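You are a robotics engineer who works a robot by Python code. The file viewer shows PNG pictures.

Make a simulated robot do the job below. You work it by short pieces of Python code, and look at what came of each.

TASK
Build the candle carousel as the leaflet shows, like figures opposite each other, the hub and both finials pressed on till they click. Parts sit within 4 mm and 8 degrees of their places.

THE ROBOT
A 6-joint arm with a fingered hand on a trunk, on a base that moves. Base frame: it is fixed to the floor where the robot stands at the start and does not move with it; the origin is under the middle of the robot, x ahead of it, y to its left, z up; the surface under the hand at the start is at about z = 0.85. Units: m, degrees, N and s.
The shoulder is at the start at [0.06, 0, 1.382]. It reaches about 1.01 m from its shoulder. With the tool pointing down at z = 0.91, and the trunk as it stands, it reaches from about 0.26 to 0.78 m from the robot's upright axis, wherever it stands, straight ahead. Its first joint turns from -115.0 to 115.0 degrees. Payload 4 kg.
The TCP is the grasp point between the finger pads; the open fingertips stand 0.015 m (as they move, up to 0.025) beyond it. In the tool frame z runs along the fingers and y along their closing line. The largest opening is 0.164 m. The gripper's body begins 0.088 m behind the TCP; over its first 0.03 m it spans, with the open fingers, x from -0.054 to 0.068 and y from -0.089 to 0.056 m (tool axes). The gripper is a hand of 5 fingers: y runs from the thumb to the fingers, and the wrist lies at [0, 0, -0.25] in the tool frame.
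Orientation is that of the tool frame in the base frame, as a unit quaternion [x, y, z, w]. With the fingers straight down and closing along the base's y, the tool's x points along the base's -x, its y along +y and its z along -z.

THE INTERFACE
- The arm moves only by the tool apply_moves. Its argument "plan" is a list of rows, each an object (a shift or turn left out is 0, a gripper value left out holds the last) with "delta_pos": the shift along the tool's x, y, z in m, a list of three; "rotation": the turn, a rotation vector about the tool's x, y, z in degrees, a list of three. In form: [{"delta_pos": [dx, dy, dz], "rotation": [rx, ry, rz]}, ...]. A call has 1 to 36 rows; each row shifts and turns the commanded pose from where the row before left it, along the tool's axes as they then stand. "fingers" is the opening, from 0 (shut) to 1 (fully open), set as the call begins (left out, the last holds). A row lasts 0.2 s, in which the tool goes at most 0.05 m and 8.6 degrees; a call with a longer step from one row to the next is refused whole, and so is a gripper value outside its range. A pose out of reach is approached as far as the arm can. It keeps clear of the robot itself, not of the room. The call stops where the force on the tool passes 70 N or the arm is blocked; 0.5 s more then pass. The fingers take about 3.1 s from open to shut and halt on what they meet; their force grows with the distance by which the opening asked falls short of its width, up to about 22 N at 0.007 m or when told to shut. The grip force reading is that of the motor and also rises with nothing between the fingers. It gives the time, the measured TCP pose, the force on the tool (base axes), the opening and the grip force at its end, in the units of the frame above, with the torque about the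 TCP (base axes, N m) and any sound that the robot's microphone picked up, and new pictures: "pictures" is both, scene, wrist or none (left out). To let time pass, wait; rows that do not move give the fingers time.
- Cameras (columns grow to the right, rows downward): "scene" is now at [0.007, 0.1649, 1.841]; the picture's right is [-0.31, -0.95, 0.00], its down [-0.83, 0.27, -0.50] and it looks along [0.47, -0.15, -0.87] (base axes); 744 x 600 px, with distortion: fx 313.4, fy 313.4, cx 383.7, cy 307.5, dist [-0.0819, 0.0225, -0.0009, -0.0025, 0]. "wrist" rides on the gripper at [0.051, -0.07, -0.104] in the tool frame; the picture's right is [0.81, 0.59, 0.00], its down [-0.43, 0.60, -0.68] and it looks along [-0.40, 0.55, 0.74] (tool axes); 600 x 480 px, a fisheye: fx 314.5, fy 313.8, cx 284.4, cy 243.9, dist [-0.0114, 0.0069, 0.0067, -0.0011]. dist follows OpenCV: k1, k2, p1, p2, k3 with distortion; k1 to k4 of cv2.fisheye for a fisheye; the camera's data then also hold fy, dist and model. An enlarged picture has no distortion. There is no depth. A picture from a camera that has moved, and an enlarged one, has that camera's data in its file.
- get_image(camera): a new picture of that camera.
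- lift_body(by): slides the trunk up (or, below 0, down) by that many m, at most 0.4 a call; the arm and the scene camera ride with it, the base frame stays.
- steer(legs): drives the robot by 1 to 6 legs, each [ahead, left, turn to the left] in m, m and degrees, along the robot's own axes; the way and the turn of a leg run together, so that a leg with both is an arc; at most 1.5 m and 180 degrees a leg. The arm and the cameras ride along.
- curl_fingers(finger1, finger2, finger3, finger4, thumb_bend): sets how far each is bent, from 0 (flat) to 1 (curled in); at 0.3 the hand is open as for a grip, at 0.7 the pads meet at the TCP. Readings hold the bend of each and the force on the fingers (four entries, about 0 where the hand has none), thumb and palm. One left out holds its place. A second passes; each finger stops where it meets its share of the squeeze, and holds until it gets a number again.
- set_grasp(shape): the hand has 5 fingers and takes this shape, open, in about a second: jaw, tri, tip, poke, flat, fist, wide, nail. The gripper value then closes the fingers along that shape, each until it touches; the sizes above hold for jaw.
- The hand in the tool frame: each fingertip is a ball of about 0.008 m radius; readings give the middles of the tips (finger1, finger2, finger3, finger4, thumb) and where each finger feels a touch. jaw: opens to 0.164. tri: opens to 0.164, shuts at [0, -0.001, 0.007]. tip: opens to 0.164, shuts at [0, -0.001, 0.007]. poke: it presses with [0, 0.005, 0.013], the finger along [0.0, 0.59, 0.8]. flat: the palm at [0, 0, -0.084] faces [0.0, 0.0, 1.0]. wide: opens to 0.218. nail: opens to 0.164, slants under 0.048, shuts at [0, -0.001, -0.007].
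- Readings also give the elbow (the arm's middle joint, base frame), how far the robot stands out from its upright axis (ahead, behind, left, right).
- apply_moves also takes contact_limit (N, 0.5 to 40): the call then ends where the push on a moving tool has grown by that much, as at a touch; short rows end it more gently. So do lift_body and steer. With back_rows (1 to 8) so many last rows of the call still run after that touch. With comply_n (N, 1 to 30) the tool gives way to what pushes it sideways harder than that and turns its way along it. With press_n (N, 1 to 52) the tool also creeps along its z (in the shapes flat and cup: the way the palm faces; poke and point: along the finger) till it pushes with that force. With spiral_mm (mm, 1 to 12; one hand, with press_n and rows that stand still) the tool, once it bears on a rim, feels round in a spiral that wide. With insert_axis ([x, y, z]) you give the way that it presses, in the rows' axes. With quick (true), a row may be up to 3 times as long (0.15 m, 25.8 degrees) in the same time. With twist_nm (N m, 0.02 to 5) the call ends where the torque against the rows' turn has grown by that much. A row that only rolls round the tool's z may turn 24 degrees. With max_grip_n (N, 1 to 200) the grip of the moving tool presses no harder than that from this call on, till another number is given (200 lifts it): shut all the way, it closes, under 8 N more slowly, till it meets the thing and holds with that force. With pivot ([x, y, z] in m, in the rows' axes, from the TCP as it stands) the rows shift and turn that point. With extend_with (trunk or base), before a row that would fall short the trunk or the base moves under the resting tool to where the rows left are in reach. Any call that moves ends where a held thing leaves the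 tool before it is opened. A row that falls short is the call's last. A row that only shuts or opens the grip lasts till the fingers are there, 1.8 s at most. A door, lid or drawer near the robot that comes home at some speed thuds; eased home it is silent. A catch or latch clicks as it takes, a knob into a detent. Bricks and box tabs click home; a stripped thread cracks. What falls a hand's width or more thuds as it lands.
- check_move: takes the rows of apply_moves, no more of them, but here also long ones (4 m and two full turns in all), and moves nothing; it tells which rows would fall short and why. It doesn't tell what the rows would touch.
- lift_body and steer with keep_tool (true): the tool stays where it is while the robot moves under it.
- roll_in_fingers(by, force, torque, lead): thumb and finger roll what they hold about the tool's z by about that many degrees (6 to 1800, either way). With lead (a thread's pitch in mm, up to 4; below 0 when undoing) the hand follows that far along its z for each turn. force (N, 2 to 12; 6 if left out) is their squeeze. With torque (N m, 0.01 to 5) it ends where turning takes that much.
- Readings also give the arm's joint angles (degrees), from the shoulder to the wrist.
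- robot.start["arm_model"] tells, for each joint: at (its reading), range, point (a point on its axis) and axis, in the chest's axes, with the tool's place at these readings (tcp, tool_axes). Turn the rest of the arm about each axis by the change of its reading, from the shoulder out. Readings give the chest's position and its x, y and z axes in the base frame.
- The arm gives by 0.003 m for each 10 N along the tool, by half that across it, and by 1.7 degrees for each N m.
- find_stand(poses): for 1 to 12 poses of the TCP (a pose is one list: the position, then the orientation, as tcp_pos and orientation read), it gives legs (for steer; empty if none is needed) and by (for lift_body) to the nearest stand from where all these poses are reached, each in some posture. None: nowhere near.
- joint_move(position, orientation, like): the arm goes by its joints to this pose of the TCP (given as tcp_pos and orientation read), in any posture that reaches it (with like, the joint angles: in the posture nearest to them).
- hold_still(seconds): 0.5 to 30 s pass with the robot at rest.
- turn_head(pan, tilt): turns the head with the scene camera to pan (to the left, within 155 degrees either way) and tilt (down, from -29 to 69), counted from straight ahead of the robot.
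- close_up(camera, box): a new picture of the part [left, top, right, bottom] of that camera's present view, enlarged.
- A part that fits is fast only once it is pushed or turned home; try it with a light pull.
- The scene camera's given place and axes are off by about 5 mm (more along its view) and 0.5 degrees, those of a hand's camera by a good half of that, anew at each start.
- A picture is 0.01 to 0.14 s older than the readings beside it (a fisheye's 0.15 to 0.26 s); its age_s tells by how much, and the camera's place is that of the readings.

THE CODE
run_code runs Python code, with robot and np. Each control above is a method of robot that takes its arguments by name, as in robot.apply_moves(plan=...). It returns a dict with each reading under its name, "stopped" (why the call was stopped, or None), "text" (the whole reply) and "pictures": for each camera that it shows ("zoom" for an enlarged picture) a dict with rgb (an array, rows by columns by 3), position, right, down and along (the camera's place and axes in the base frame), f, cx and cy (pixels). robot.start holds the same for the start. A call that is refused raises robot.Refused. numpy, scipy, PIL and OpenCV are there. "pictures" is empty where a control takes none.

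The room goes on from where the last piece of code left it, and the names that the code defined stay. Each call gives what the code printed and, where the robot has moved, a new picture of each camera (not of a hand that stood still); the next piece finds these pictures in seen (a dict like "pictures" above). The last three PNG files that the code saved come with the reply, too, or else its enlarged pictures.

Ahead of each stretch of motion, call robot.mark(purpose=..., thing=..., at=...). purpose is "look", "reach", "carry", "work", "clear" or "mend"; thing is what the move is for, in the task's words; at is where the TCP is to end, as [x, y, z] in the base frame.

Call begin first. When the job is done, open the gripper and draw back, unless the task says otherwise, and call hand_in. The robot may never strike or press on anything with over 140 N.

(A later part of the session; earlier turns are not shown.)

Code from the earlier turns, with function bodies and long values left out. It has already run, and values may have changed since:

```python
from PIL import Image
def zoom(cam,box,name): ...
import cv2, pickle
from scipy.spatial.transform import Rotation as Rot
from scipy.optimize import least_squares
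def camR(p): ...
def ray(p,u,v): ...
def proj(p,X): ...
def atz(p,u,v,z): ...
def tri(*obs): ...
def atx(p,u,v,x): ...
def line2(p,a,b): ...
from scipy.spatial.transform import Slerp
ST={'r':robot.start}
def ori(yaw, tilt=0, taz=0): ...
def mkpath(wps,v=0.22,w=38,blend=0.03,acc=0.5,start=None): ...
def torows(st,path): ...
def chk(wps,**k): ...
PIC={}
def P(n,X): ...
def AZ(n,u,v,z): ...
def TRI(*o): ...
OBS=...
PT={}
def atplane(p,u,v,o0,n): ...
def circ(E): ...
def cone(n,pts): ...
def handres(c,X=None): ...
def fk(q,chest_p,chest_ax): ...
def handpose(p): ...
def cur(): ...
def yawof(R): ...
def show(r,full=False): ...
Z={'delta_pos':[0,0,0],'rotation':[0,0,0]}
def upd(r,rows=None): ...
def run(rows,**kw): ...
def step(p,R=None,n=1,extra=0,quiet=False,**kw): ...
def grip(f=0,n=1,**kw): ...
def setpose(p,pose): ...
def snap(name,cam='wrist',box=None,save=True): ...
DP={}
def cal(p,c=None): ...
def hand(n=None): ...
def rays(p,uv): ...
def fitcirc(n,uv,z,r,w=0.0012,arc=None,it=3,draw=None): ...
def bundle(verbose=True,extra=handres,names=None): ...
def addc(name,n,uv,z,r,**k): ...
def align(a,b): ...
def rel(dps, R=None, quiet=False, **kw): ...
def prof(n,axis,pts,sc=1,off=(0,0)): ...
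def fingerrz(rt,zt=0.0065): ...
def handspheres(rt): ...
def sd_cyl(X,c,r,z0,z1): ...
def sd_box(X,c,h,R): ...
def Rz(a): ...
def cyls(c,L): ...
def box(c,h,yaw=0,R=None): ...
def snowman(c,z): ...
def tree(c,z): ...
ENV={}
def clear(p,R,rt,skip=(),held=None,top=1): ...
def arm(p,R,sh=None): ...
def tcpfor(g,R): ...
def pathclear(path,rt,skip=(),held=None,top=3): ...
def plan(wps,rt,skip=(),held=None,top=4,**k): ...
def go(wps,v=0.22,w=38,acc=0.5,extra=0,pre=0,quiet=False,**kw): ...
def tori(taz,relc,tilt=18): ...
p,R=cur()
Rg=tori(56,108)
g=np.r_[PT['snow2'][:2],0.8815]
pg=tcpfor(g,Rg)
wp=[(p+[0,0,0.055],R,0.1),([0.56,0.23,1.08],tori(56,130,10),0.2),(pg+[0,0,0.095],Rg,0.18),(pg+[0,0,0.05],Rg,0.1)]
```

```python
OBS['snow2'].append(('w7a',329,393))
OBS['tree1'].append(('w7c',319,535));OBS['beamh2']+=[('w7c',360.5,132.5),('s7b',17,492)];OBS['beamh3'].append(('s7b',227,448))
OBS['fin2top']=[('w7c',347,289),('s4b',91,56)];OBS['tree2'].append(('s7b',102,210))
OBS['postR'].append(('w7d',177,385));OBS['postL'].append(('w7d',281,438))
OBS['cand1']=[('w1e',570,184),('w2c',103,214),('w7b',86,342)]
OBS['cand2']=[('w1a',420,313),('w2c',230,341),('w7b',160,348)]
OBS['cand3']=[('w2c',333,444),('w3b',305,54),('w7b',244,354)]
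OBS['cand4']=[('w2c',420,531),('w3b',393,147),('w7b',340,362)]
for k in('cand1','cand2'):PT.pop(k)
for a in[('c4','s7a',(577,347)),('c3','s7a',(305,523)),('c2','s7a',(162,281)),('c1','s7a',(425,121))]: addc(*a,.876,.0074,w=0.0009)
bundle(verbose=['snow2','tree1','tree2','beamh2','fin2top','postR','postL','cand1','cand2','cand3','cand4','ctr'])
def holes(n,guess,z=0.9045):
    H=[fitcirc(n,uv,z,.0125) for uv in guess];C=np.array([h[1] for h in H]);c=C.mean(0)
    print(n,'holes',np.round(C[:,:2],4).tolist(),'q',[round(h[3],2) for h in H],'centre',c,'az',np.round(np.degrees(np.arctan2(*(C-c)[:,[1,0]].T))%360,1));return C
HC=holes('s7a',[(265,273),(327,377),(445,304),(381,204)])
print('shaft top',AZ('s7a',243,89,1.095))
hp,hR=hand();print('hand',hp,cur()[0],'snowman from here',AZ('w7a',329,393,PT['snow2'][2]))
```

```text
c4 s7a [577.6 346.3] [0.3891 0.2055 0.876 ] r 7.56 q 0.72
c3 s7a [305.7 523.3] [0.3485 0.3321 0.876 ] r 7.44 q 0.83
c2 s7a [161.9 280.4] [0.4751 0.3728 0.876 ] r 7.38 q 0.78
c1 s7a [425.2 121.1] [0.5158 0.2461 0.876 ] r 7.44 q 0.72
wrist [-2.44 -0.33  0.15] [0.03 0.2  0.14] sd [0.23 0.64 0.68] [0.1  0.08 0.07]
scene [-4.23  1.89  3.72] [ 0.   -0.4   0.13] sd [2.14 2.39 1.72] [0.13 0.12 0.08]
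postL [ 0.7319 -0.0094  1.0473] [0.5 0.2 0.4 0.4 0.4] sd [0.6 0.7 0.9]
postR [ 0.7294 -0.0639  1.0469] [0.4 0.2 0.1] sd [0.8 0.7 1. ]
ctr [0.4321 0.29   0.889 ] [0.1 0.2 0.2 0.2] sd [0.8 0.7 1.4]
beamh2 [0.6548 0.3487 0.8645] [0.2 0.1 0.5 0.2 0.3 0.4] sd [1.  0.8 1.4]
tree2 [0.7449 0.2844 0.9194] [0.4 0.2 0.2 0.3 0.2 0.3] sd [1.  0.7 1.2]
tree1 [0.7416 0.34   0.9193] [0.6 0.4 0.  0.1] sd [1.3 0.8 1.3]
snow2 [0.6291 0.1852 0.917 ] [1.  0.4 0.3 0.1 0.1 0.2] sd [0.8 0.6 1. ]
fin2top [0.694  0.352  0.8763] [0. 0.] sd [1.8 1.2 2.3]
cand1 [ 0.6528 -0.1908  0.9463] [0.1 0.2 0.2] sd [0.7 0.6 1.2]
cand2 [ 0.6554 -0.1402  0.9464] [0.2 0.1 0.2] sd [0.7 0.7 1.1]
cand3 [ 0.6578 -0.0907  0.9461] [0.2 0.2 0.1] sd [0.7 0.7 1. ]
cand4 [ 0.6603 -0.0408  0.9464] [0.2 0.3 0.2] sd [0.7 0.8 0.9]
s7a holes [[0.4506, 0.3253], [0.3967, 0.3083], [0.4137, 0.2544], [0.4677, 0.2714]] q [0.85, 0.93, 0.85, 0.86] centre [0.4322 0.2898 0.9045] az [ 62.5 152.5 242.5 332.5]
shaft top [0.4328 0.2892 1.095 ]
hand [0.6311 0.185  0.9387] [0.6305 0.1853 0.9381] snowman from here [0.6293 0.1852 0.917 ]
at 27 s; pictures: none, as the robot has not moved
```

```python
def sync():
    ST['pose']=hand();ST['id']+=1;ST['var']=0.0003**2
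sync()
g=np.r_[0.6293,0.1852,0.881];pg=tcpfor(g,Rg)
robot.mark(purpose='reach',thing='snowman',at=pg.tolist())
r=go([(pg+[0,0,0.035],Rg,0.06),(pg,Rg,0.06)],acc=0.35)
snap('w8a','wrist',[200,130,380,330])
r=grip(0,max_grip_n=5)
snap('w8b','wrist',[200,130,380,330])
snap('s8b','scene',[295,265,355,320])
```

```text
pose [0.6299 0.1874 0.8868] z [-0.1787 -0.2573 -0.9496] yaw -70.0 {'stopped': None, 'tcp_pos': [0.6296, 0.1877, 0.8867], 'contact_force': [0.2, -0.5, 0.2], 'ft_torque': [0.01, -0.01, -0.02], 'opening': 0.0402, 'grasp_force': 0.0, 'finger forces': [0.0, 0.0, 0.0, 0.1, 0.1, 0.1], 'joint angles': [-22.2, 82.1, 0.0, 54.4, -11.4, 59.4, 9.4]}
  err mm [-0.5165  0.4857 -0.4006] deg [-0.0764  0.3471 -0.039 ]
pose [0.6297 0.1875 0.8867] z [-0.1787 -0.2573 -0.9497] yaw -70.0 {'stopped': None, 'tcp_pos': [0.6296, 0.1877, 0.8869], 'contact_force': [-0.4, 0.7, -0.3], 'ft_torque': [-0.01, 0.0, -0.02], 'opening': 0.0186, 'grasp_force': 5.0, 'finger forces': [4.6, 5.4, 3.9, 5.4, 4.3, 0.0], 'joint angles': [-22.2, 82.0, 0.0, 54.5, -11.4, 59.4, 9.4]}
  extra {'mean force': [0.21, -0.32, 0.32], 'touch': [[0.0112, -0.0033, 0.0057], [0.0075, 0.0111, 0.0091], [-0.0074, 0.0107, 0.0053], [-0.0123, -0.0035, 0.0074], [-0.0006, -0.0127, 0.0067]]}
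  tips [[0.0172, -0.0057, 0.0078], [0.01, 0.0153, 0.0066], [-0.0111, 0.0152, 0.0064], [-0.0178, -0.0053, 0.0071], [0.0003, -0.018, 0.0072]]
at 30 s; pictures: scene, wrist, w8a.png, w8b.png, s8b.png
```

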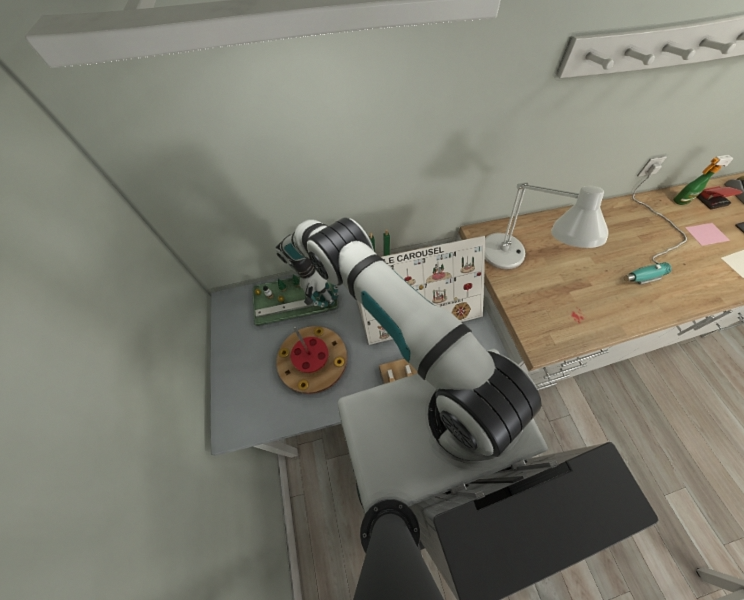

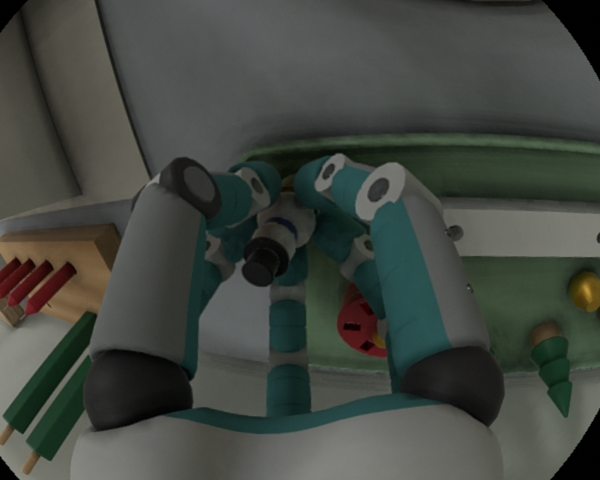

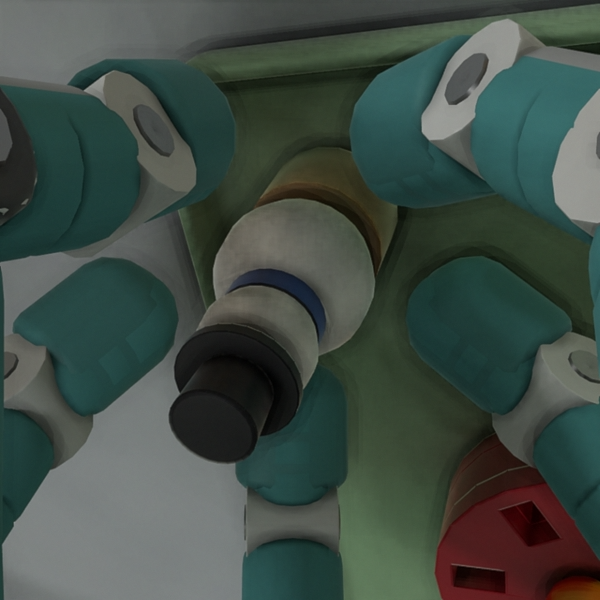

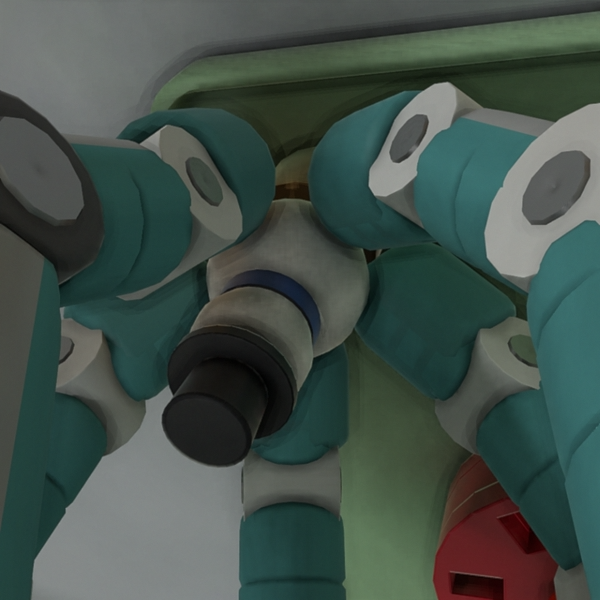

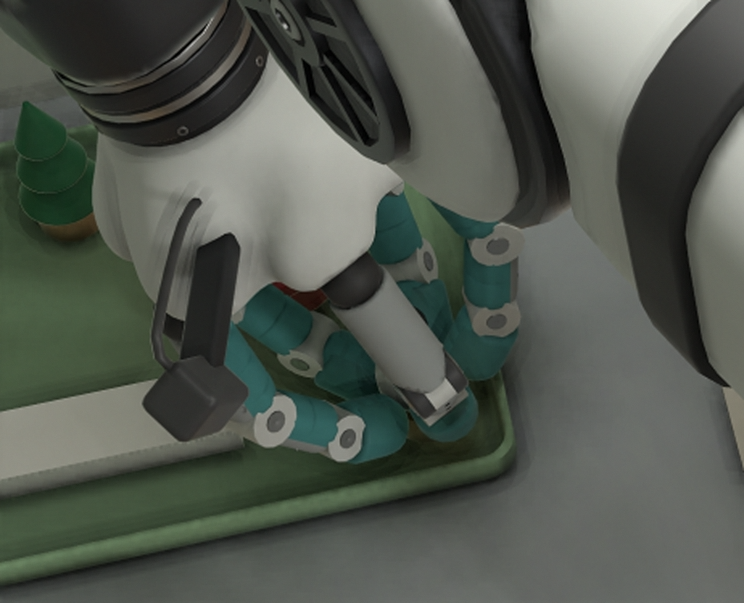

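```python
def totool(n,X):
    hp,hR=hand(n);return hR.inv().apply(np.array(X)-hp)
top=AZ('w8b',206,429,0.917);body=AZ('w8b',288,279,0.881)
print(AZ('w8a',213,425,0.917),AZ('w8a',294,277,0.881),top,body)
FG=dict(c=totool('w8b',body),top=totool('w8b',top),h=0.0275)
def figdir():
    d=FG['top']-FG['c'];return d/np.linalg.norm(d)
def heldfig():
    d=figdir();return np.array([[*(FG['c']+d*s),r,9] for s,r in[(-FG['h']+0.0115,0.0125),(0,0.013),(0.018,0.009),(0.03,0.007)]])
print(FG,hand()[1].apply(figdir()))
ENV.pop('snow2')
def placepose(H,R0,dz):
    R=align(R0.apply(figdir()),[0,0,1])*R0
    return np.r_[H[:2],0.9045+dz]-R.apply(FG['c']-figdir()*FG['h']),R
p,R=cur();pp,Rp=placepose(HC[0],Rot.from_euler('z',6,degrees=True)*R,0.008);print(pp)
wp=[(p+[0,0,0.06],R,0.1),([0.585,0.30,0.985],R,0.2),(pp+[0.03,0.04,0.025],Rp,0.16),(pp+[0,0,0.012],Rp,0.08),(pp,Rp,0.05)]
plan(wp,0.019,held=heldfig(),acc=0.45,top=6)
```

```text
[0.629  0.1855 0.917 ] [0.6283 0.1859 0.881 ] [0.6294 0.1845 0.917 ] [0.6284 0.185  0.881 ]
{'c': array([-0.0008, -0.0005,  0.0063]), 'top': array([-0.0081, -0.009 , -0.028 ]), 'h': 0.0275} [ 0.0277 -0.0138  0.9995]
[0.4515 0.328  0.9457]
clearance [(-1.5, 'table', 9, 0), (6.5, 'platform', 9, 17), (11.4, 'trayrim1', 3, 0), (11.5, 'trayrim2', 0, 0), (12.6, 'shaft', 3, 16), (20.4, 'hub', 1, 0)]
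17 rows; every row is in reach
at 30 s; pictures: scene, wrist
```

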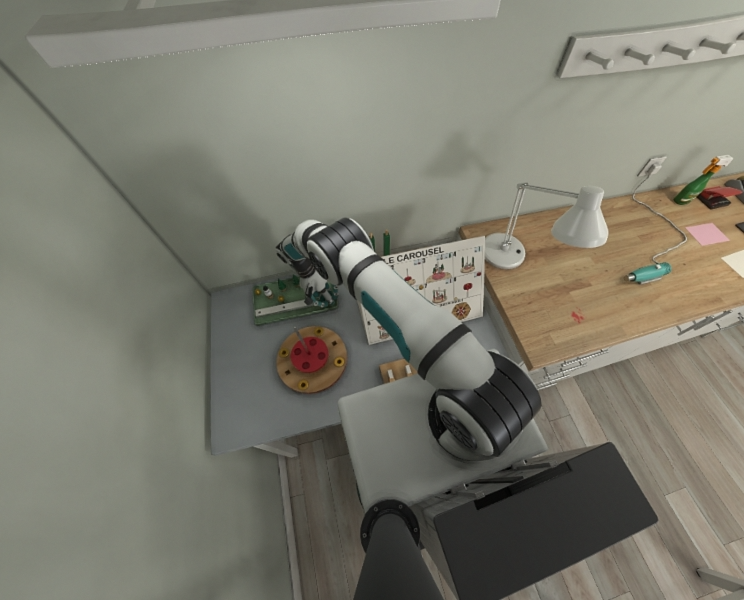

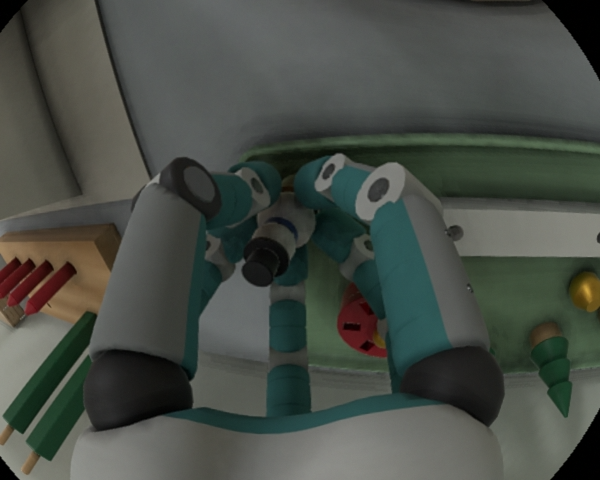

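```python
FG=dict(c=totool('w8b',top-[0,0,0.037]),top=totool('w8b',top),h=0.0265)
pp,Rp=placepose(HC[0],Rot.from_euler('z',6,degrees=True)*R,0.007)
wp=[(p+[0,0,0.06],R,0.1),([0.585,0.30,0.985],R,0.2),(pp+[0.03,0.04,0.025],Rp,0.16),(pp+[0,0,0.012],Rp,0.08),(pp,Rp,0.05)]
robot.mark(purpose='carry',thing='snowman',at=pp.tolist())
r=go(wp,acc=0.45)
snap('w9a','wrist',[200,130,380,330])
snap('w9b','wrist',[90,40,390,300])
snap('s9a','scene',[272,315,352,395])
```

```text
pose [0.4499 0.3277 0.9432] z [-0.1488 -0.2747 -0.95  ] yaw -64.06 {'stopped': None, 'tcp_pos': [0.4499, 0.3277, 0.9432], 'contact_force': [-0.5, -0.1, -0.3], 'ft_torque': [0.0, -0.01, 0.02], 'opening': 0.0194, 'grasp_force': 5.5, 'finger forces': [5.0, 5.9, 4.2, 5.7, 5.2, 0.0], 'joint angles': [-42.7, 63.2, 0.0, 85.0, -7.6, 49.2, 22.6]}
  extra {'touch': [[0.0115, -0.0046, 0.0063], [0.0073, 0.0111, 0.0099], [-0.0076, 0.0111, 0.0047], [-0.0128, -0.0033, 0.0063], [0.0004, -0.0126, 0.007]]}
  err mm [-0.8001 -0.6355 -1.4552] deg [-0.0138 -0.1338 -0.0443]
at 34 s; pictures: scene, wrist, w9a.png, w9b.png, s9a.png
```

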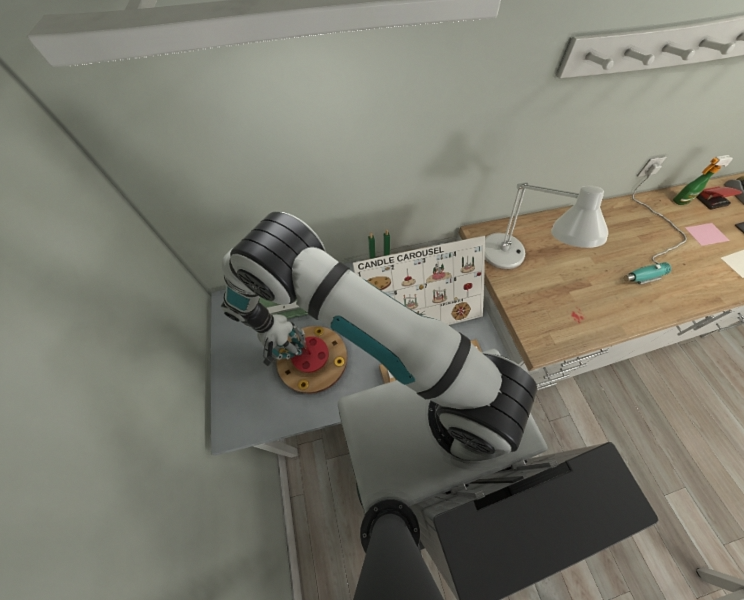

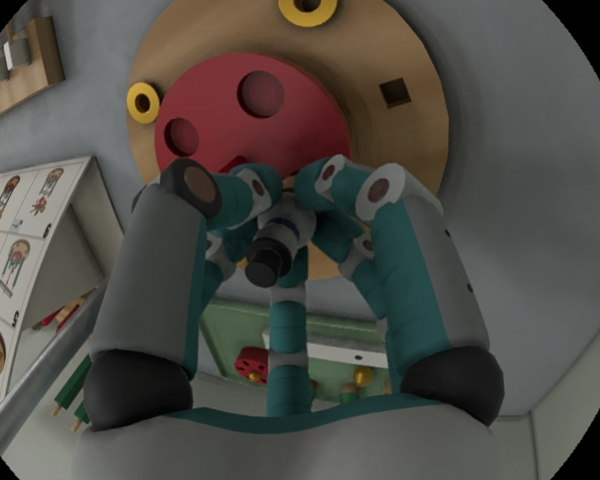

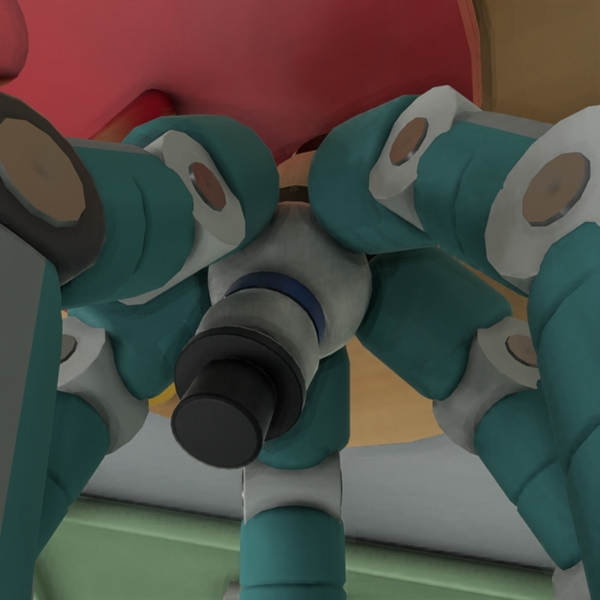

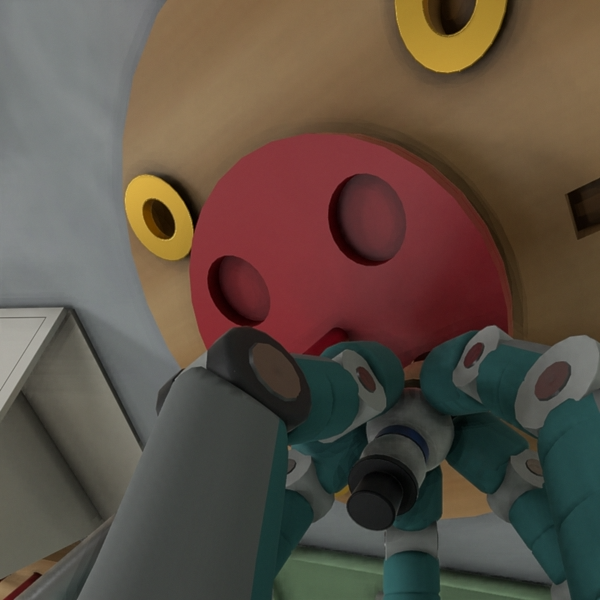

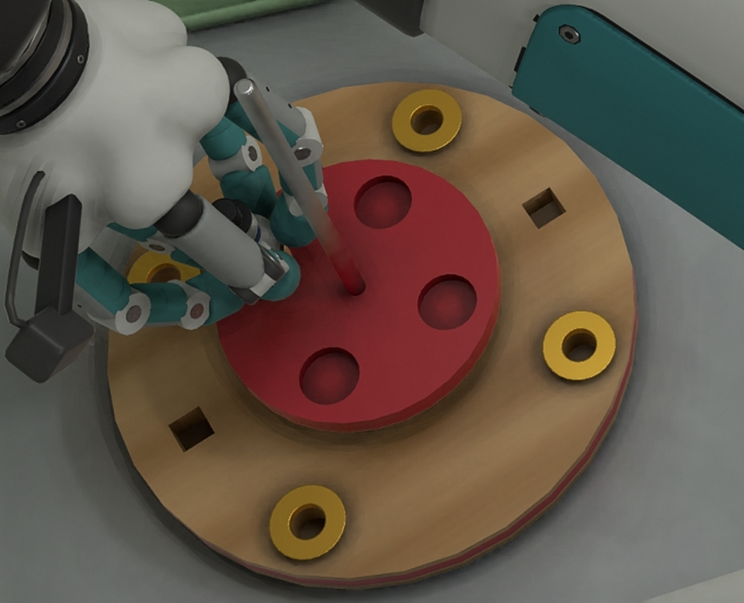

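```python
def locate(obs,sp=0.0008,sr=0.12):
    # obs: (picture, X, u, v), all from one resting pose
    key=(PIC[obs[0][0]]['cam'],PIC[obs[0][0]]['id'])
    def f(x):
        DP[key]=x;out=[]
        for n,X,u,v in obs:
            o,d=ray(cal(n),u,v);w=np.array(X)-o;out+=list((w-d*(w@d))/0.0002)
        return np.r_[out,x[:3]/sp,x[3:]/np.radians(sr)]
    s=least_squares(f,np.zeros(6),x_scale=0.001,loss='soft_l1',f_scale=2);DP[key]=s.x
    print('locate',key,np.round(s.x[:3]*1000,2),np.round(np.degrees(s.x[3:]),2),'res mm',np.round(np.linalg.norm(s.fun[:-6].reshape(-1,3),axis=1)*0.2,2))
def circobs(n,X,r,w=0.002,**k):
    u,c,rr,q=fitcirc(n,P(n,X),X[2],r,w=w,it=4,**k);print('  ',n,np.round(u,1),c,round(rr*1000,2),round(q,2));return (n,X,u[0],u[1])
def intool(n,u,v):
    hp,hR=hand(n);o,d=ray(cal(n),u,v);return hR.inv().apply(o-hp),hR.inv().apply(d)
def refig(n,topuv,cuv=None):
    if cuv is not None:
        o,d=intool(n,*cuv);c=o+d*(FG['c'][2]-o[2])/d[2];sh=c-FG['c']
    else: c=FG['c'];sh=np.zeros(3)
    L=np.linalg.norm(FG['top']-FG['c']);o,d=intool(n,*topuv);b=(c-o)@d;q=L*L-((c-o)@(c-o)-b*b)
    t=o+d*(b-np.sqrt(q));old=figdir();FG['c']=c;FG['top']=t
    print('figure shifted',np.round(sh*1000,2),'turned',round(np.degrees(np.arccos(min(1,old@figdir()))),2))
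locate([circobs('w9b',HC[1],.0125),circobs('w9b',HC[2],.0125),circobs('w9b',PT['c4'],.0075,w=0.0012)])
c0=intool('w8b',288,279);c0=c0[0]+c0[1]*(FG['c'][2]-c0[0][2])/c0[1][2];print(c0,FG['c'])
refig('w9a',(216,431),(291,281))
hp,hR=hand();b=hp+hR.apply(FG['c']-figdir()*FG['h']);print('bottom',b,'hole',HC[0],'dir',hR.apply(figdir()))
im=PIC['w9a']['rgb'].copy()
for C,r_,col in[(HC[0],.0125,(255,255,0)),(b,.0115,(0,255,255))]:
    for u in P('w9a',C+r_*np.c_[np.cos(np.arange(0,6.3,.1)),np.sin(np.arange(0,6.3,.1)),np.zeros(63)]):cv2.circle(im,(int(round(u[0])),int(round(u[1]))),0,col,-1)
Image.fromarray(im[80:300,200:420]).resize((880,880),Image.BICUBIC).save('crop.png')
```

```text
w9b [366.  221.7] [0.3964 0.3095 0.9045] 12.49 0.99
   w9b [238.3 292.3] [0.4133 0.256  0.9045] 12.48 0.88
   w9b [158.3 219. ] [0.3884 0.2077 0.8763] 7.47 0.74
locate ('wrist', 12) [ 0.18 -1.07  0.27] [-0.02 -0.05  0.04] res mm [0.09 0.2  0.18]
[-0.0012  0.0001  0.0072] [-0.0014  0.0005  0.0072]
figure shifted [0.38 0.18 0.  ] turned 1.46
bottom [0.45   0.3234 0.9103] hole [0.4506 0.3253 0.9045] dir [0.0055 0.0244 0.9997]
at 34 s; pictures: crop.png
```

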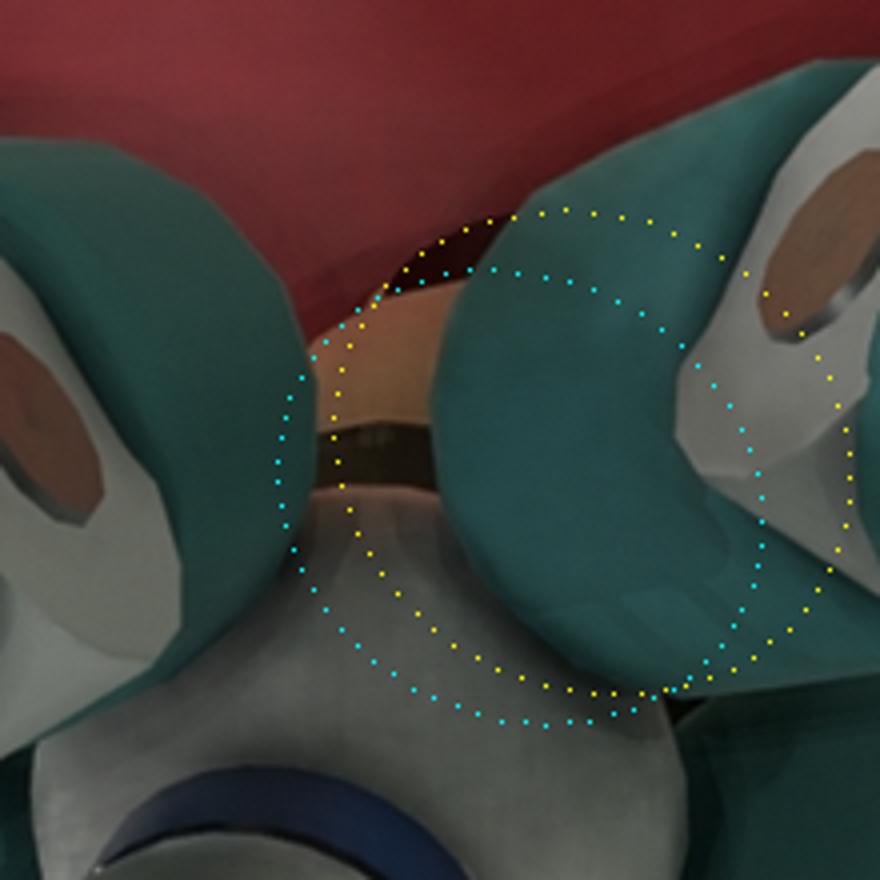

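```python
sync()
def lower(pp,Rp,depth,lim=1.5,dz=0.003,n0=1,**kw):
    p0,R0=cur();sl=Slerp([0,1],Rot.concatenate([R0,Rp]))
    path=[(p0+(np.array(pp)-p0)*t,sl(t)) for t in np.linspace(0,1,n0+1)[1:]]+[(np.array(pp)-[0,0,z],Rp) for z in np.linspace(0,depth,int(np.ceil(depth/dz))+1)[1:]]
    r=run(torows((p0,R0),path),contact_limit=lim,**kw);show(r);print('  sank mm',(cur()[0]-pp)*1000);return r
pp,Rp=placepose(HC[0],cur()[1],0.004)
robot.mark(purpose='carry',thing='snowman',at=(pp-[0,0,0.010]).tolist())
r=lower(pp,Rp,0.013,lim=1.5,dz=0.002,n0=2)
snap('w10a','wrist',[200,130,380,330])
snap('s10a','scene',[272,315,352,395])
```

```text
pose [0.4503 0.328  0.9287] z [-0.1418 -0.2537 -0.9568] yaw -63.81 {'stopped': None, 'tcp_pos': [0.4499, 0.3288, 0.9284], 'contact_force': [0.6, 0.0, -0.4], 'ft_torque': [0.01, 0.02, -0.01], 'opening': 0.0193, 'grasp_force': 4.7, 'finger forces': [5.2, 6.3, 4.3, 5.5, 5.3, 0.0], 'joint angles': [-42.6, 64.6, 0.0, 84.7, -7.2, 46.9, 21.9]}
  extra {'touch': [[0.0121, -0.0033, 0.0063], [0.0066, 0.0114, 0.0084], [-0.0076, 0.0109, 0.0044], [-0.0116, -0.0045, 0.0071], [0.0004, -0.0121, 0.0067]]}
  sank mm [ -0.3019   0.2972 -13.1434]
at 36 s; pictures: scene, wrist, w10a.png, s10a.png
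```

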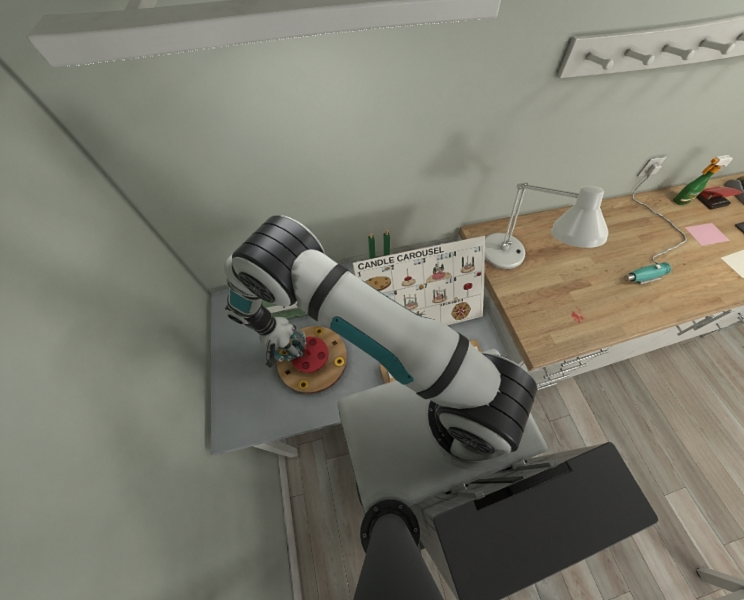

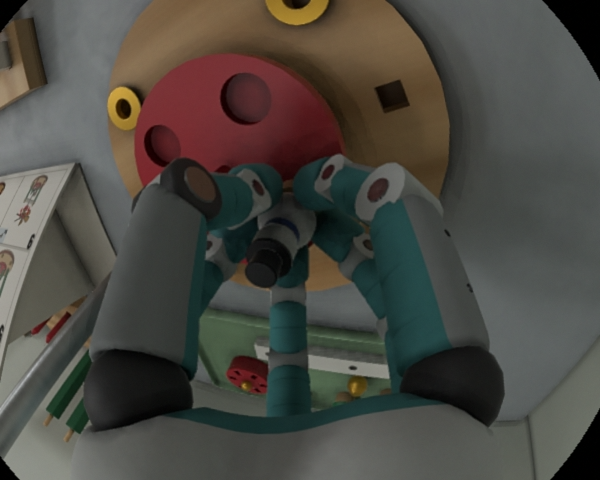

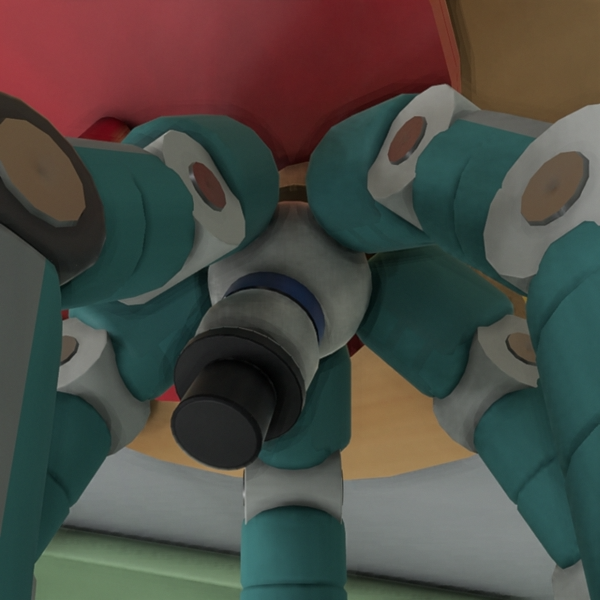

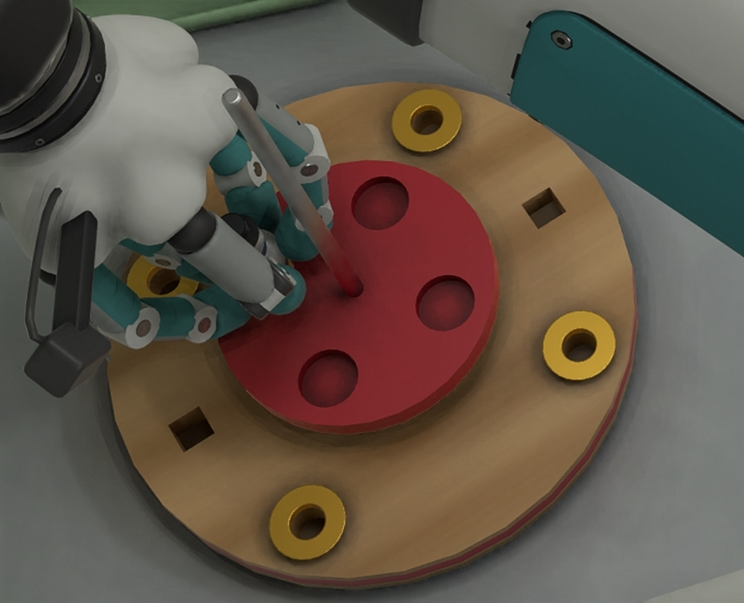

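```python
p,R=cur()
ENV['figA']=snowman(HC[0],0.8965)
Rg=tori(196,-30)
wp=[(p+[0,0,0.05],R,0.08),(p+[0.04,0.02,0.085],R,0.15),([0.60,0.33,1.03],ori(-66),0.18)]
st,path=mkpath(wp,acc=0.4);pathclear([st]+path,0.025,top=4)
robot.mark(purpose='clear',thing='snowman',at=[0.60,0.33,1.03])
r=go(wp,acc=0.4,pre=2,fingers=0.22)
snap('s11a','scene',[272,315,352,395])
robot.mark(purpose='reach',thing='tree',at=[0.60,0.33,1.03])
r=upd(robot.steer(legs=[[0.035,0.195,0]],keep_tool=True));show(r);print(r['robot x, y, heading'],r['chest position'])
```

```text
clearance [(1.6, 'figA', 3, 0), (2.4, 'platform', 1, 0), (11.4, 'shaft', 3, 0), (30.2, 'base', 1, 0)]
pose [0.6004 0.3308 1.0296] z [ 0.0004  0.0042 -1.    ] yaw -65.87 {'stopped': None, 'tcp_pos': [0.6006, 0.3315, 1.0293], 'contact_force': [0.6, 1.2, -0.7], 'ft_torque': [-0.03, -0.04, 0.01], 'opening': 0.0356, 'grasp_force': 0.1, 'finger forces': [0.0, 0.0, 0.0, 0.0, 0.1, 0.0], 'joint angles': [-31.3, 57.1, 0.0, 78.1, 0.3, 44.5, 6.8]}
  err mm [ 0.3551  0.8068 -0.3853] deg [ 0.2433 -0.0205  0.1326]
pose [0.5988 0.3277 1.0292] z [ 0.0014  0.0057 -1.    ] yaw -65.86 {'stopped': None, 'tcp_pos': [0.5989, 0.3275, 1.0293], 'contact_force': [0.0, 0.2, 0.5], 'ft_torque': [-0.01, 0.0, -0.04], 'opening': 0.0356, 'grasp_force': 0.1, 'finger forces': [0.0, 0.0, 0.1, 0.1, 0.0, 0.0], 'joint angles': [-14.7, 44.6, 0.0, 103.9, 0.6, 31.3, -10.0]}
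[0.0331, 0.1926, -0.1] [0.0364, 0.1945, 1.3808]
at 45 s; pictures: scene, wrist, s11a.png
```

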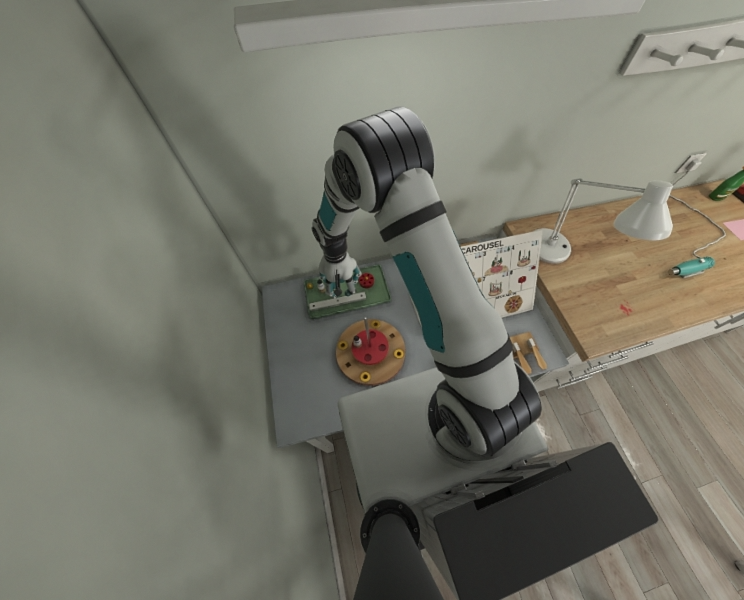

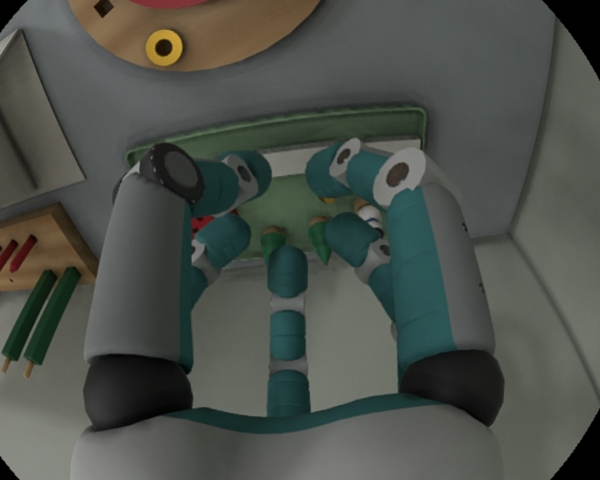

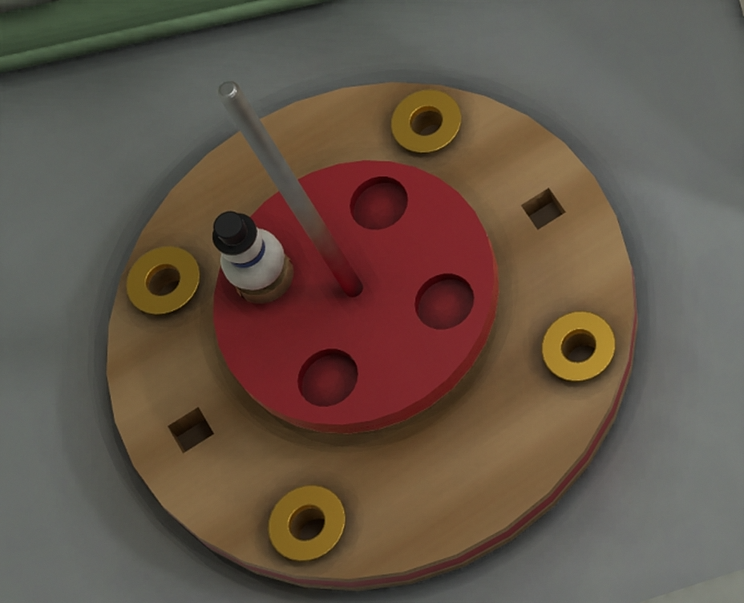

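```python
SB=[330,310,412,390]
snap('s12a','scene',SB)
snap('w12a','wrist',[70,0,210,90])
snap('w12b','wrist',[0,220,130,390])
print([P('s12a',PT[k]) for k in('c1','c2','c3','c4','s1','s2')],P('w12a',PT['c1']),P('w12a',PT['s1']),P('w12b',PT['postL']),P('w12b',PT['postR']))
```

```text
[array([405.6834, 106.5541]), array([158.7804, 263.5614]), array([327.5083, 501.7597]), array([580.7453, 327.5239]), array([529.1099, 193.2946]), array([200.516 , 411.4611])] [453.6128 392.9139] [187.0125 147.4072] [167.9261 496.9388] [ 46.7081 504.6764]
at 45 s; pictures: s12a.png, w12a.png, w12b.png
```

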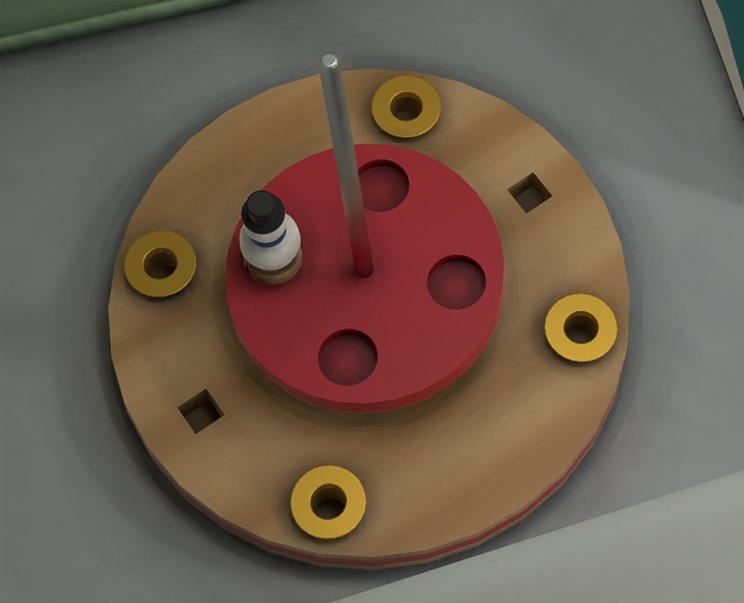

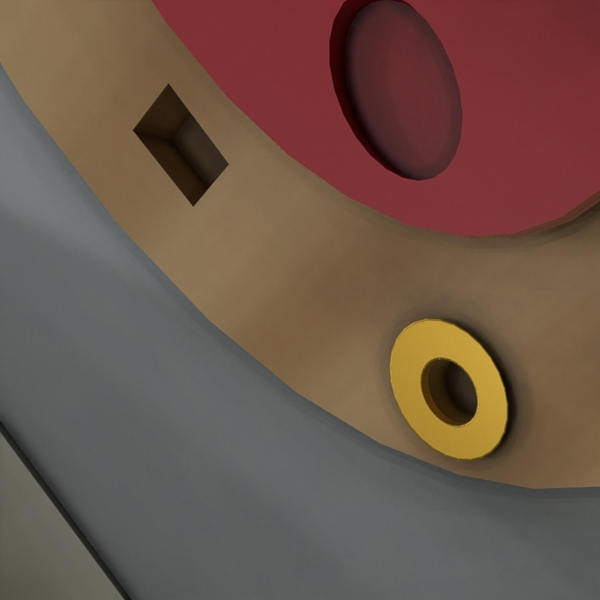

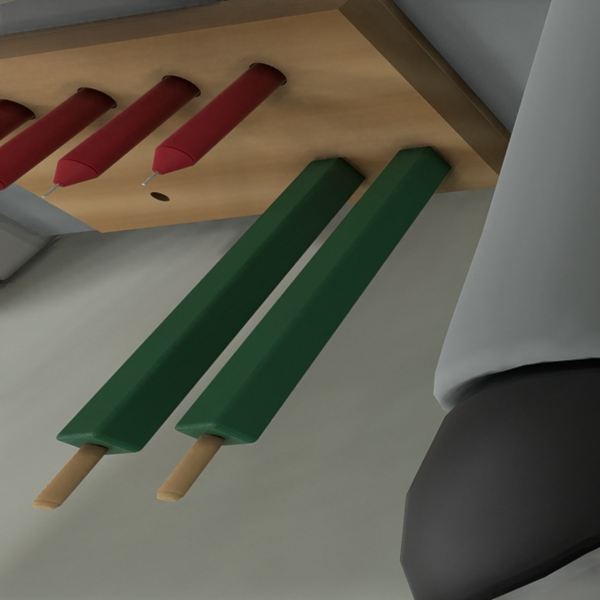

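```python
for a in[('c4','s12a',(581,327)),('c3','s12a',(328,502)),('c2','s12a',(159,264)),('c1','s12a',(406,106)),('c1','w12a',(449,391))]: addc(*a,.876,.0074,w=0.0009)
OBS['s1']+=[('s12a',529.5,192),('w12a',181.2,146.3)];OBS['s2']+=[('s12a',200.5,411)]
OBS['postL'].append(('w12b',168,497));OBS['postR'].append(('w12b',45,504));OBS['cand4'].append(('w12b',143,185));OBS['cand3'].append(('w12b',46,196))
bundle(verbose=['ctr','c1','c2','c3','c4','s1','s2','tree1','tree2','snow1','postL'])
CT=PT['ctr'].copy()
print('shaft top',TRI(('s11a',229,89),('s12a',330,61)),'hat',TRI(('s11a',229,226),('s12a',261,204)))
HC2=holes('s12a',[(456,281),(347,357),(379,185)]);print(HC)
sq=np.array([AZ('w12a',u,v,PT['s1'][2]) for u,v in[(169,84),(133,130),(194,206),(228,164)]]);print('socket',sq,np.linalg.norm(sq-np.roll(sq,1,0),axis=1))
E0=dict(ENV)
ENV['figC']=snowman(HC[2],0.8965)
for h,rt in[(0.027,0.0235),(0.034,0.022),(0.040,0.021)]:
    S=handspheres(rt)
    for tl in(18,22,26,30):
        R=ori(152-36-234,tl,152);print(h,tl,clear(tcpfor(np.r_[HC[1][:2],0.8965+h],R),R,S,top=4))
ENV.pop('figC')
```

```text
c4 s12a [580.8 327. ] [0.3893 0.2063 0.876 ] r 7.58 q 0.88
c3 s12a [328.  501.2] [0.3486 0.3327 0.876 ] r 7.62 q 0.83
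c2 s12a [159.9 262.9] [0.4752 0.3735 0.876 ] r 7.43 q 0.67
c1 s12a [405.9 105.9] [0.5159 0.2471 0.876 ] r 7.48 q 0.75
c1 w12a [448.9 392.2] [0.5154 0.2462 0.876 ] r 7.64 q 0.99
wrist [-2.45 -0.49  0.02] [0.03 0.21 0.16] sd [0.21 0.61 0.66] [0.09 0.07 0.06]
scene [-4.15  1.82  4.13] [-0.01 -0.39  0.13] sd [2.09 2.36 1.63] [0.13 0.11 0.08]
postL [ 0.7317 -0.0095  1.0473] [0.6 0.2 0.3 0.4 0.3 0.2] sd [0.6 0.6 0.9]
c1 [0.5154 0.2469 0.8761] [0.5 0.5 0.1 0.8 0.2 0.4 0.2 0.2 0.2 0.1 0.1 0.2] sd [0.6 0.5 1.1]
c2 [0.4753 0.3736 0.8752] [0.3 0.6 1.4 0.4 0.5 0.2 0.1 0.  0.  0.3] sd [0.7 0.6 1.2]
c3 [0.3483 0.3327 0.8765] [0.1 0.7 0.1 0.2 0.2 0.1 0.1 0.1 0.1 0.1] sd [0.7 0.6 1.2]
c4 [0.3888 0.2063 0.8766] [0.2 0.2 0.2 0.2 0.1 0.1 0.1 0.1 0.1] sd [0.7 0.6 1.3]
s1 [0.4587 0.2063 0.8714] [0.2 0.1 1.5 0.3 0.4 0.3 0.3 0.2 0.1] sd [0.6 0.5 1.1]
s2 [0.4047 0.3735 0.8718] [0.2 1.1 0.2 0.3 0.  0.6 0.1] sd [0.8 0.7 1.3]
ctr [0.4319 0.2898 0.8894] [0.1 0.2 0.2 0.2] sd [0.7 0.6 1.3]
tree2 [0.7446 0.2841 0.9195] [0.4 0.3 0.2 0.3 0.2 0.4] sd [0.9 0.6 1.1]
tree1 [0.7413 0.3397 0.9194] [0.6 0.4 0.1 0.2] sd [1.2 0.7 1.2]
snow1 [0.7222 0.391  0.9159] [0.2 0.4] sd [1.2 1.1 1.6]
shaft top (array([0.4339, 0.2942, 1.0946]), [0.0002, 0.0002]) hat (array([0.4501, 0.3268, 0.9585]), [0.0002, 0.0002])
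s12a holes [[0.4146, 0.2548], [0.3964, 0.3085], [0.468, 0.2726]] q [0.85, 0.9, 0.64] centre [0.4264 0.2786 0.9045] az [243.8 135.1 351.7]
[[0.4506 0.3253 0.9045]
 [0.3967 0.3083 0.9045]
 [0.4137 0.2544 0.9045]
 [0.4677 0.2714 0.9045]]
socket [[0.4496 0.2109 0.8714]
 [0.454  0.1969 0.8714]
 [0.468  0.2016 0.8714]
 [0.4635 0.2152 0.8714]] [0.0145 0.0146 0.0148 0.0143]
0.027 18 [(1.1, 'figA', 1), (1.1, 'figC', 2), (2.5, 'platform', 4), (12.3, 'shaft', 2)]
0.027 22 [(0.9, 'platform', 4), (2.8, 'figA', 1), (2.8, 'figC', 2), (13.0, 'shaft', 2)]
0.027 26 [(-0.7, 'platform', 4), (4.2, 'figA', 1), (4.3, 'figC', 2), (13.9, 'shaft', 2)]
0.027 30 [(-2.2, 'platform', 4), (6.0, 'figA', 1), (6.1, 'figC', 2), (14.7, 'shaft', 2)]
0.034 18 [(3.4, 'figC', 2), (3.5, 'figA', 1), (9.7, 'platform', 4), (12.2, 'shaft', 2)]
0.034 22 [(5.3, 'figA', 1), (5.3, 'figC', 2), (8.3, 'platform', 4), (13.0, 'shaft', 2)]
0.034 26 [(6.6, 'figC', 2), (6.7, 'figA', 1), (6.9, 'platform', 4), (13.9, 'shaft', 2)]
0.034 30 [(5.5, 'platform', 4), (7.7, 'figA', 1), (7.7, 'figC', 2), (14.9, 'shaft', 2)]
0.04 18 [(5.9, 'figA', 1), (5.9, 'figC', 2), (12.2, 'shaft', 2), (16.0, 'platform', 4)]
0.04 22 [(6.9, 'figC', 2), (7.0, 'figA', 1), (13.0, 'shaft', 2), (14.6, 'platform', 4)]
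0.04 26 [(8.2, 'figA', 1), (8.2, 'figC', 2), (13.3, 'platform', 4), (13.9, 'shaft', 2)]
0.04 30 [(9.7, 'figA', 1), (9.7, 'figC', 2), (12.0, 'platform', 4), (15.0, 'shaft', 2)]
at 45 s; pictures: none, as the robot has not moved
```

```python
ENV['figA']=snowman([0.4503,0.326],0.8955)
def rod(a,b,r):
    a=np.array(a,float);b=np.array(b,float);d=b-a
    return lambda X:np.linalg.norm(X-a-np.clip((X-a)@d/(d@d),0,1)[:,None]*d,axis=1)-r
ENV['shaft']=rod([0.432,0.29,0.87],[0.4339,0.2942,1.093],0.0036)
def bestpick(k,g,tazs,relcs,rt,tilt=18,n=5):
    S=handspheres(rt);L=[]
    for taz in tazs:
        for rc in relcs:
            R=tori(taz,rc,tilt);p=tcpfor(g,R);D,pt,_,_=arm(p,R)
            if D<0.752 and pt<78:L.append((clear(p,R,S,skip=(k,))[0],taz,rc,round(D,3)))
    for l in sorted(L)[::-1][:n]:print(l)
g=np.r_[PT['snow1'][:2],0.881]
bestpick('snow1',g,range(170,270,4),range(-44,-26,4),0.0265)
```

```text
((6.1, 'tree1', 3), 186, -28, np.float64(0.634))
((5.8, 'tree1', 3), 190, -32, np.float64(0.633))
((5.6, 'beam', 4), 198, -44, np.float64(0.632))
((5.6, 'beam', 4), 194, -40, np.float64(0.632))
((5.6, 'beam', 4), 186, -32, np.float64(0.634))
at 45 s; pictures: none, as the robot has not moved
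```

```python
Rg=tori(190,-33);pg=tcpfor(g,Rg)
wp=[(pg+[-0.01,-0.005,0.095],Rg,0.18),(pg+[0,0,0.052],Rg,0.1)]
st,path=mkpath(wp+[(pg,Rg,0.06)],acc=0.4);pathclear([st]+path,0.027,top=4)
robot.mark(purpose='reach',thing='snowman',at=(pg+[0,0,0.052]).tolist())
r=go(wp,acc=0.4,fingers=0.232)
snap('w13a','wrist',[200,90,380,270])
snap('w13b','wrist',[290,90,520,300])
print(P('w13a',PT['snow1']))
```

```text
clearance [(3.8, 'snow1', 2, 12), (5.5, 'beam', 4, 13), (6.2, 'tree1', 3, 13), (8.6, 'fin2', 3, 13)]
pose [0.7218 0.3904 0.9393] z [ 0.3034  0.054  -0.9513] yaw -76.87 {'stopped': None, 'tcp_pos': [0.7227, 0.3903, 0.939], 'contact_force': [0.8, 0.3, 0.2], 'ft_torque': [0.03, 0.0, -0.02], 'opening': 0.037, 'grasp_force': 0.1, 'finger forces': [0.0, 0.0, 0.1, 0.0, 0.0, 0.0], 'joint angles': [-18.4, 63.7, 0.0, 84.8, -10.4, 13.8, 14.8]}
  err mm [ 1.5297 -0.2173  0.1531] deg [-0.0184  0.0501  0.1237]
[271.0217 356.9618]
at 47 s; pictures: scene, wrist, w13a.png, w13b.png
```

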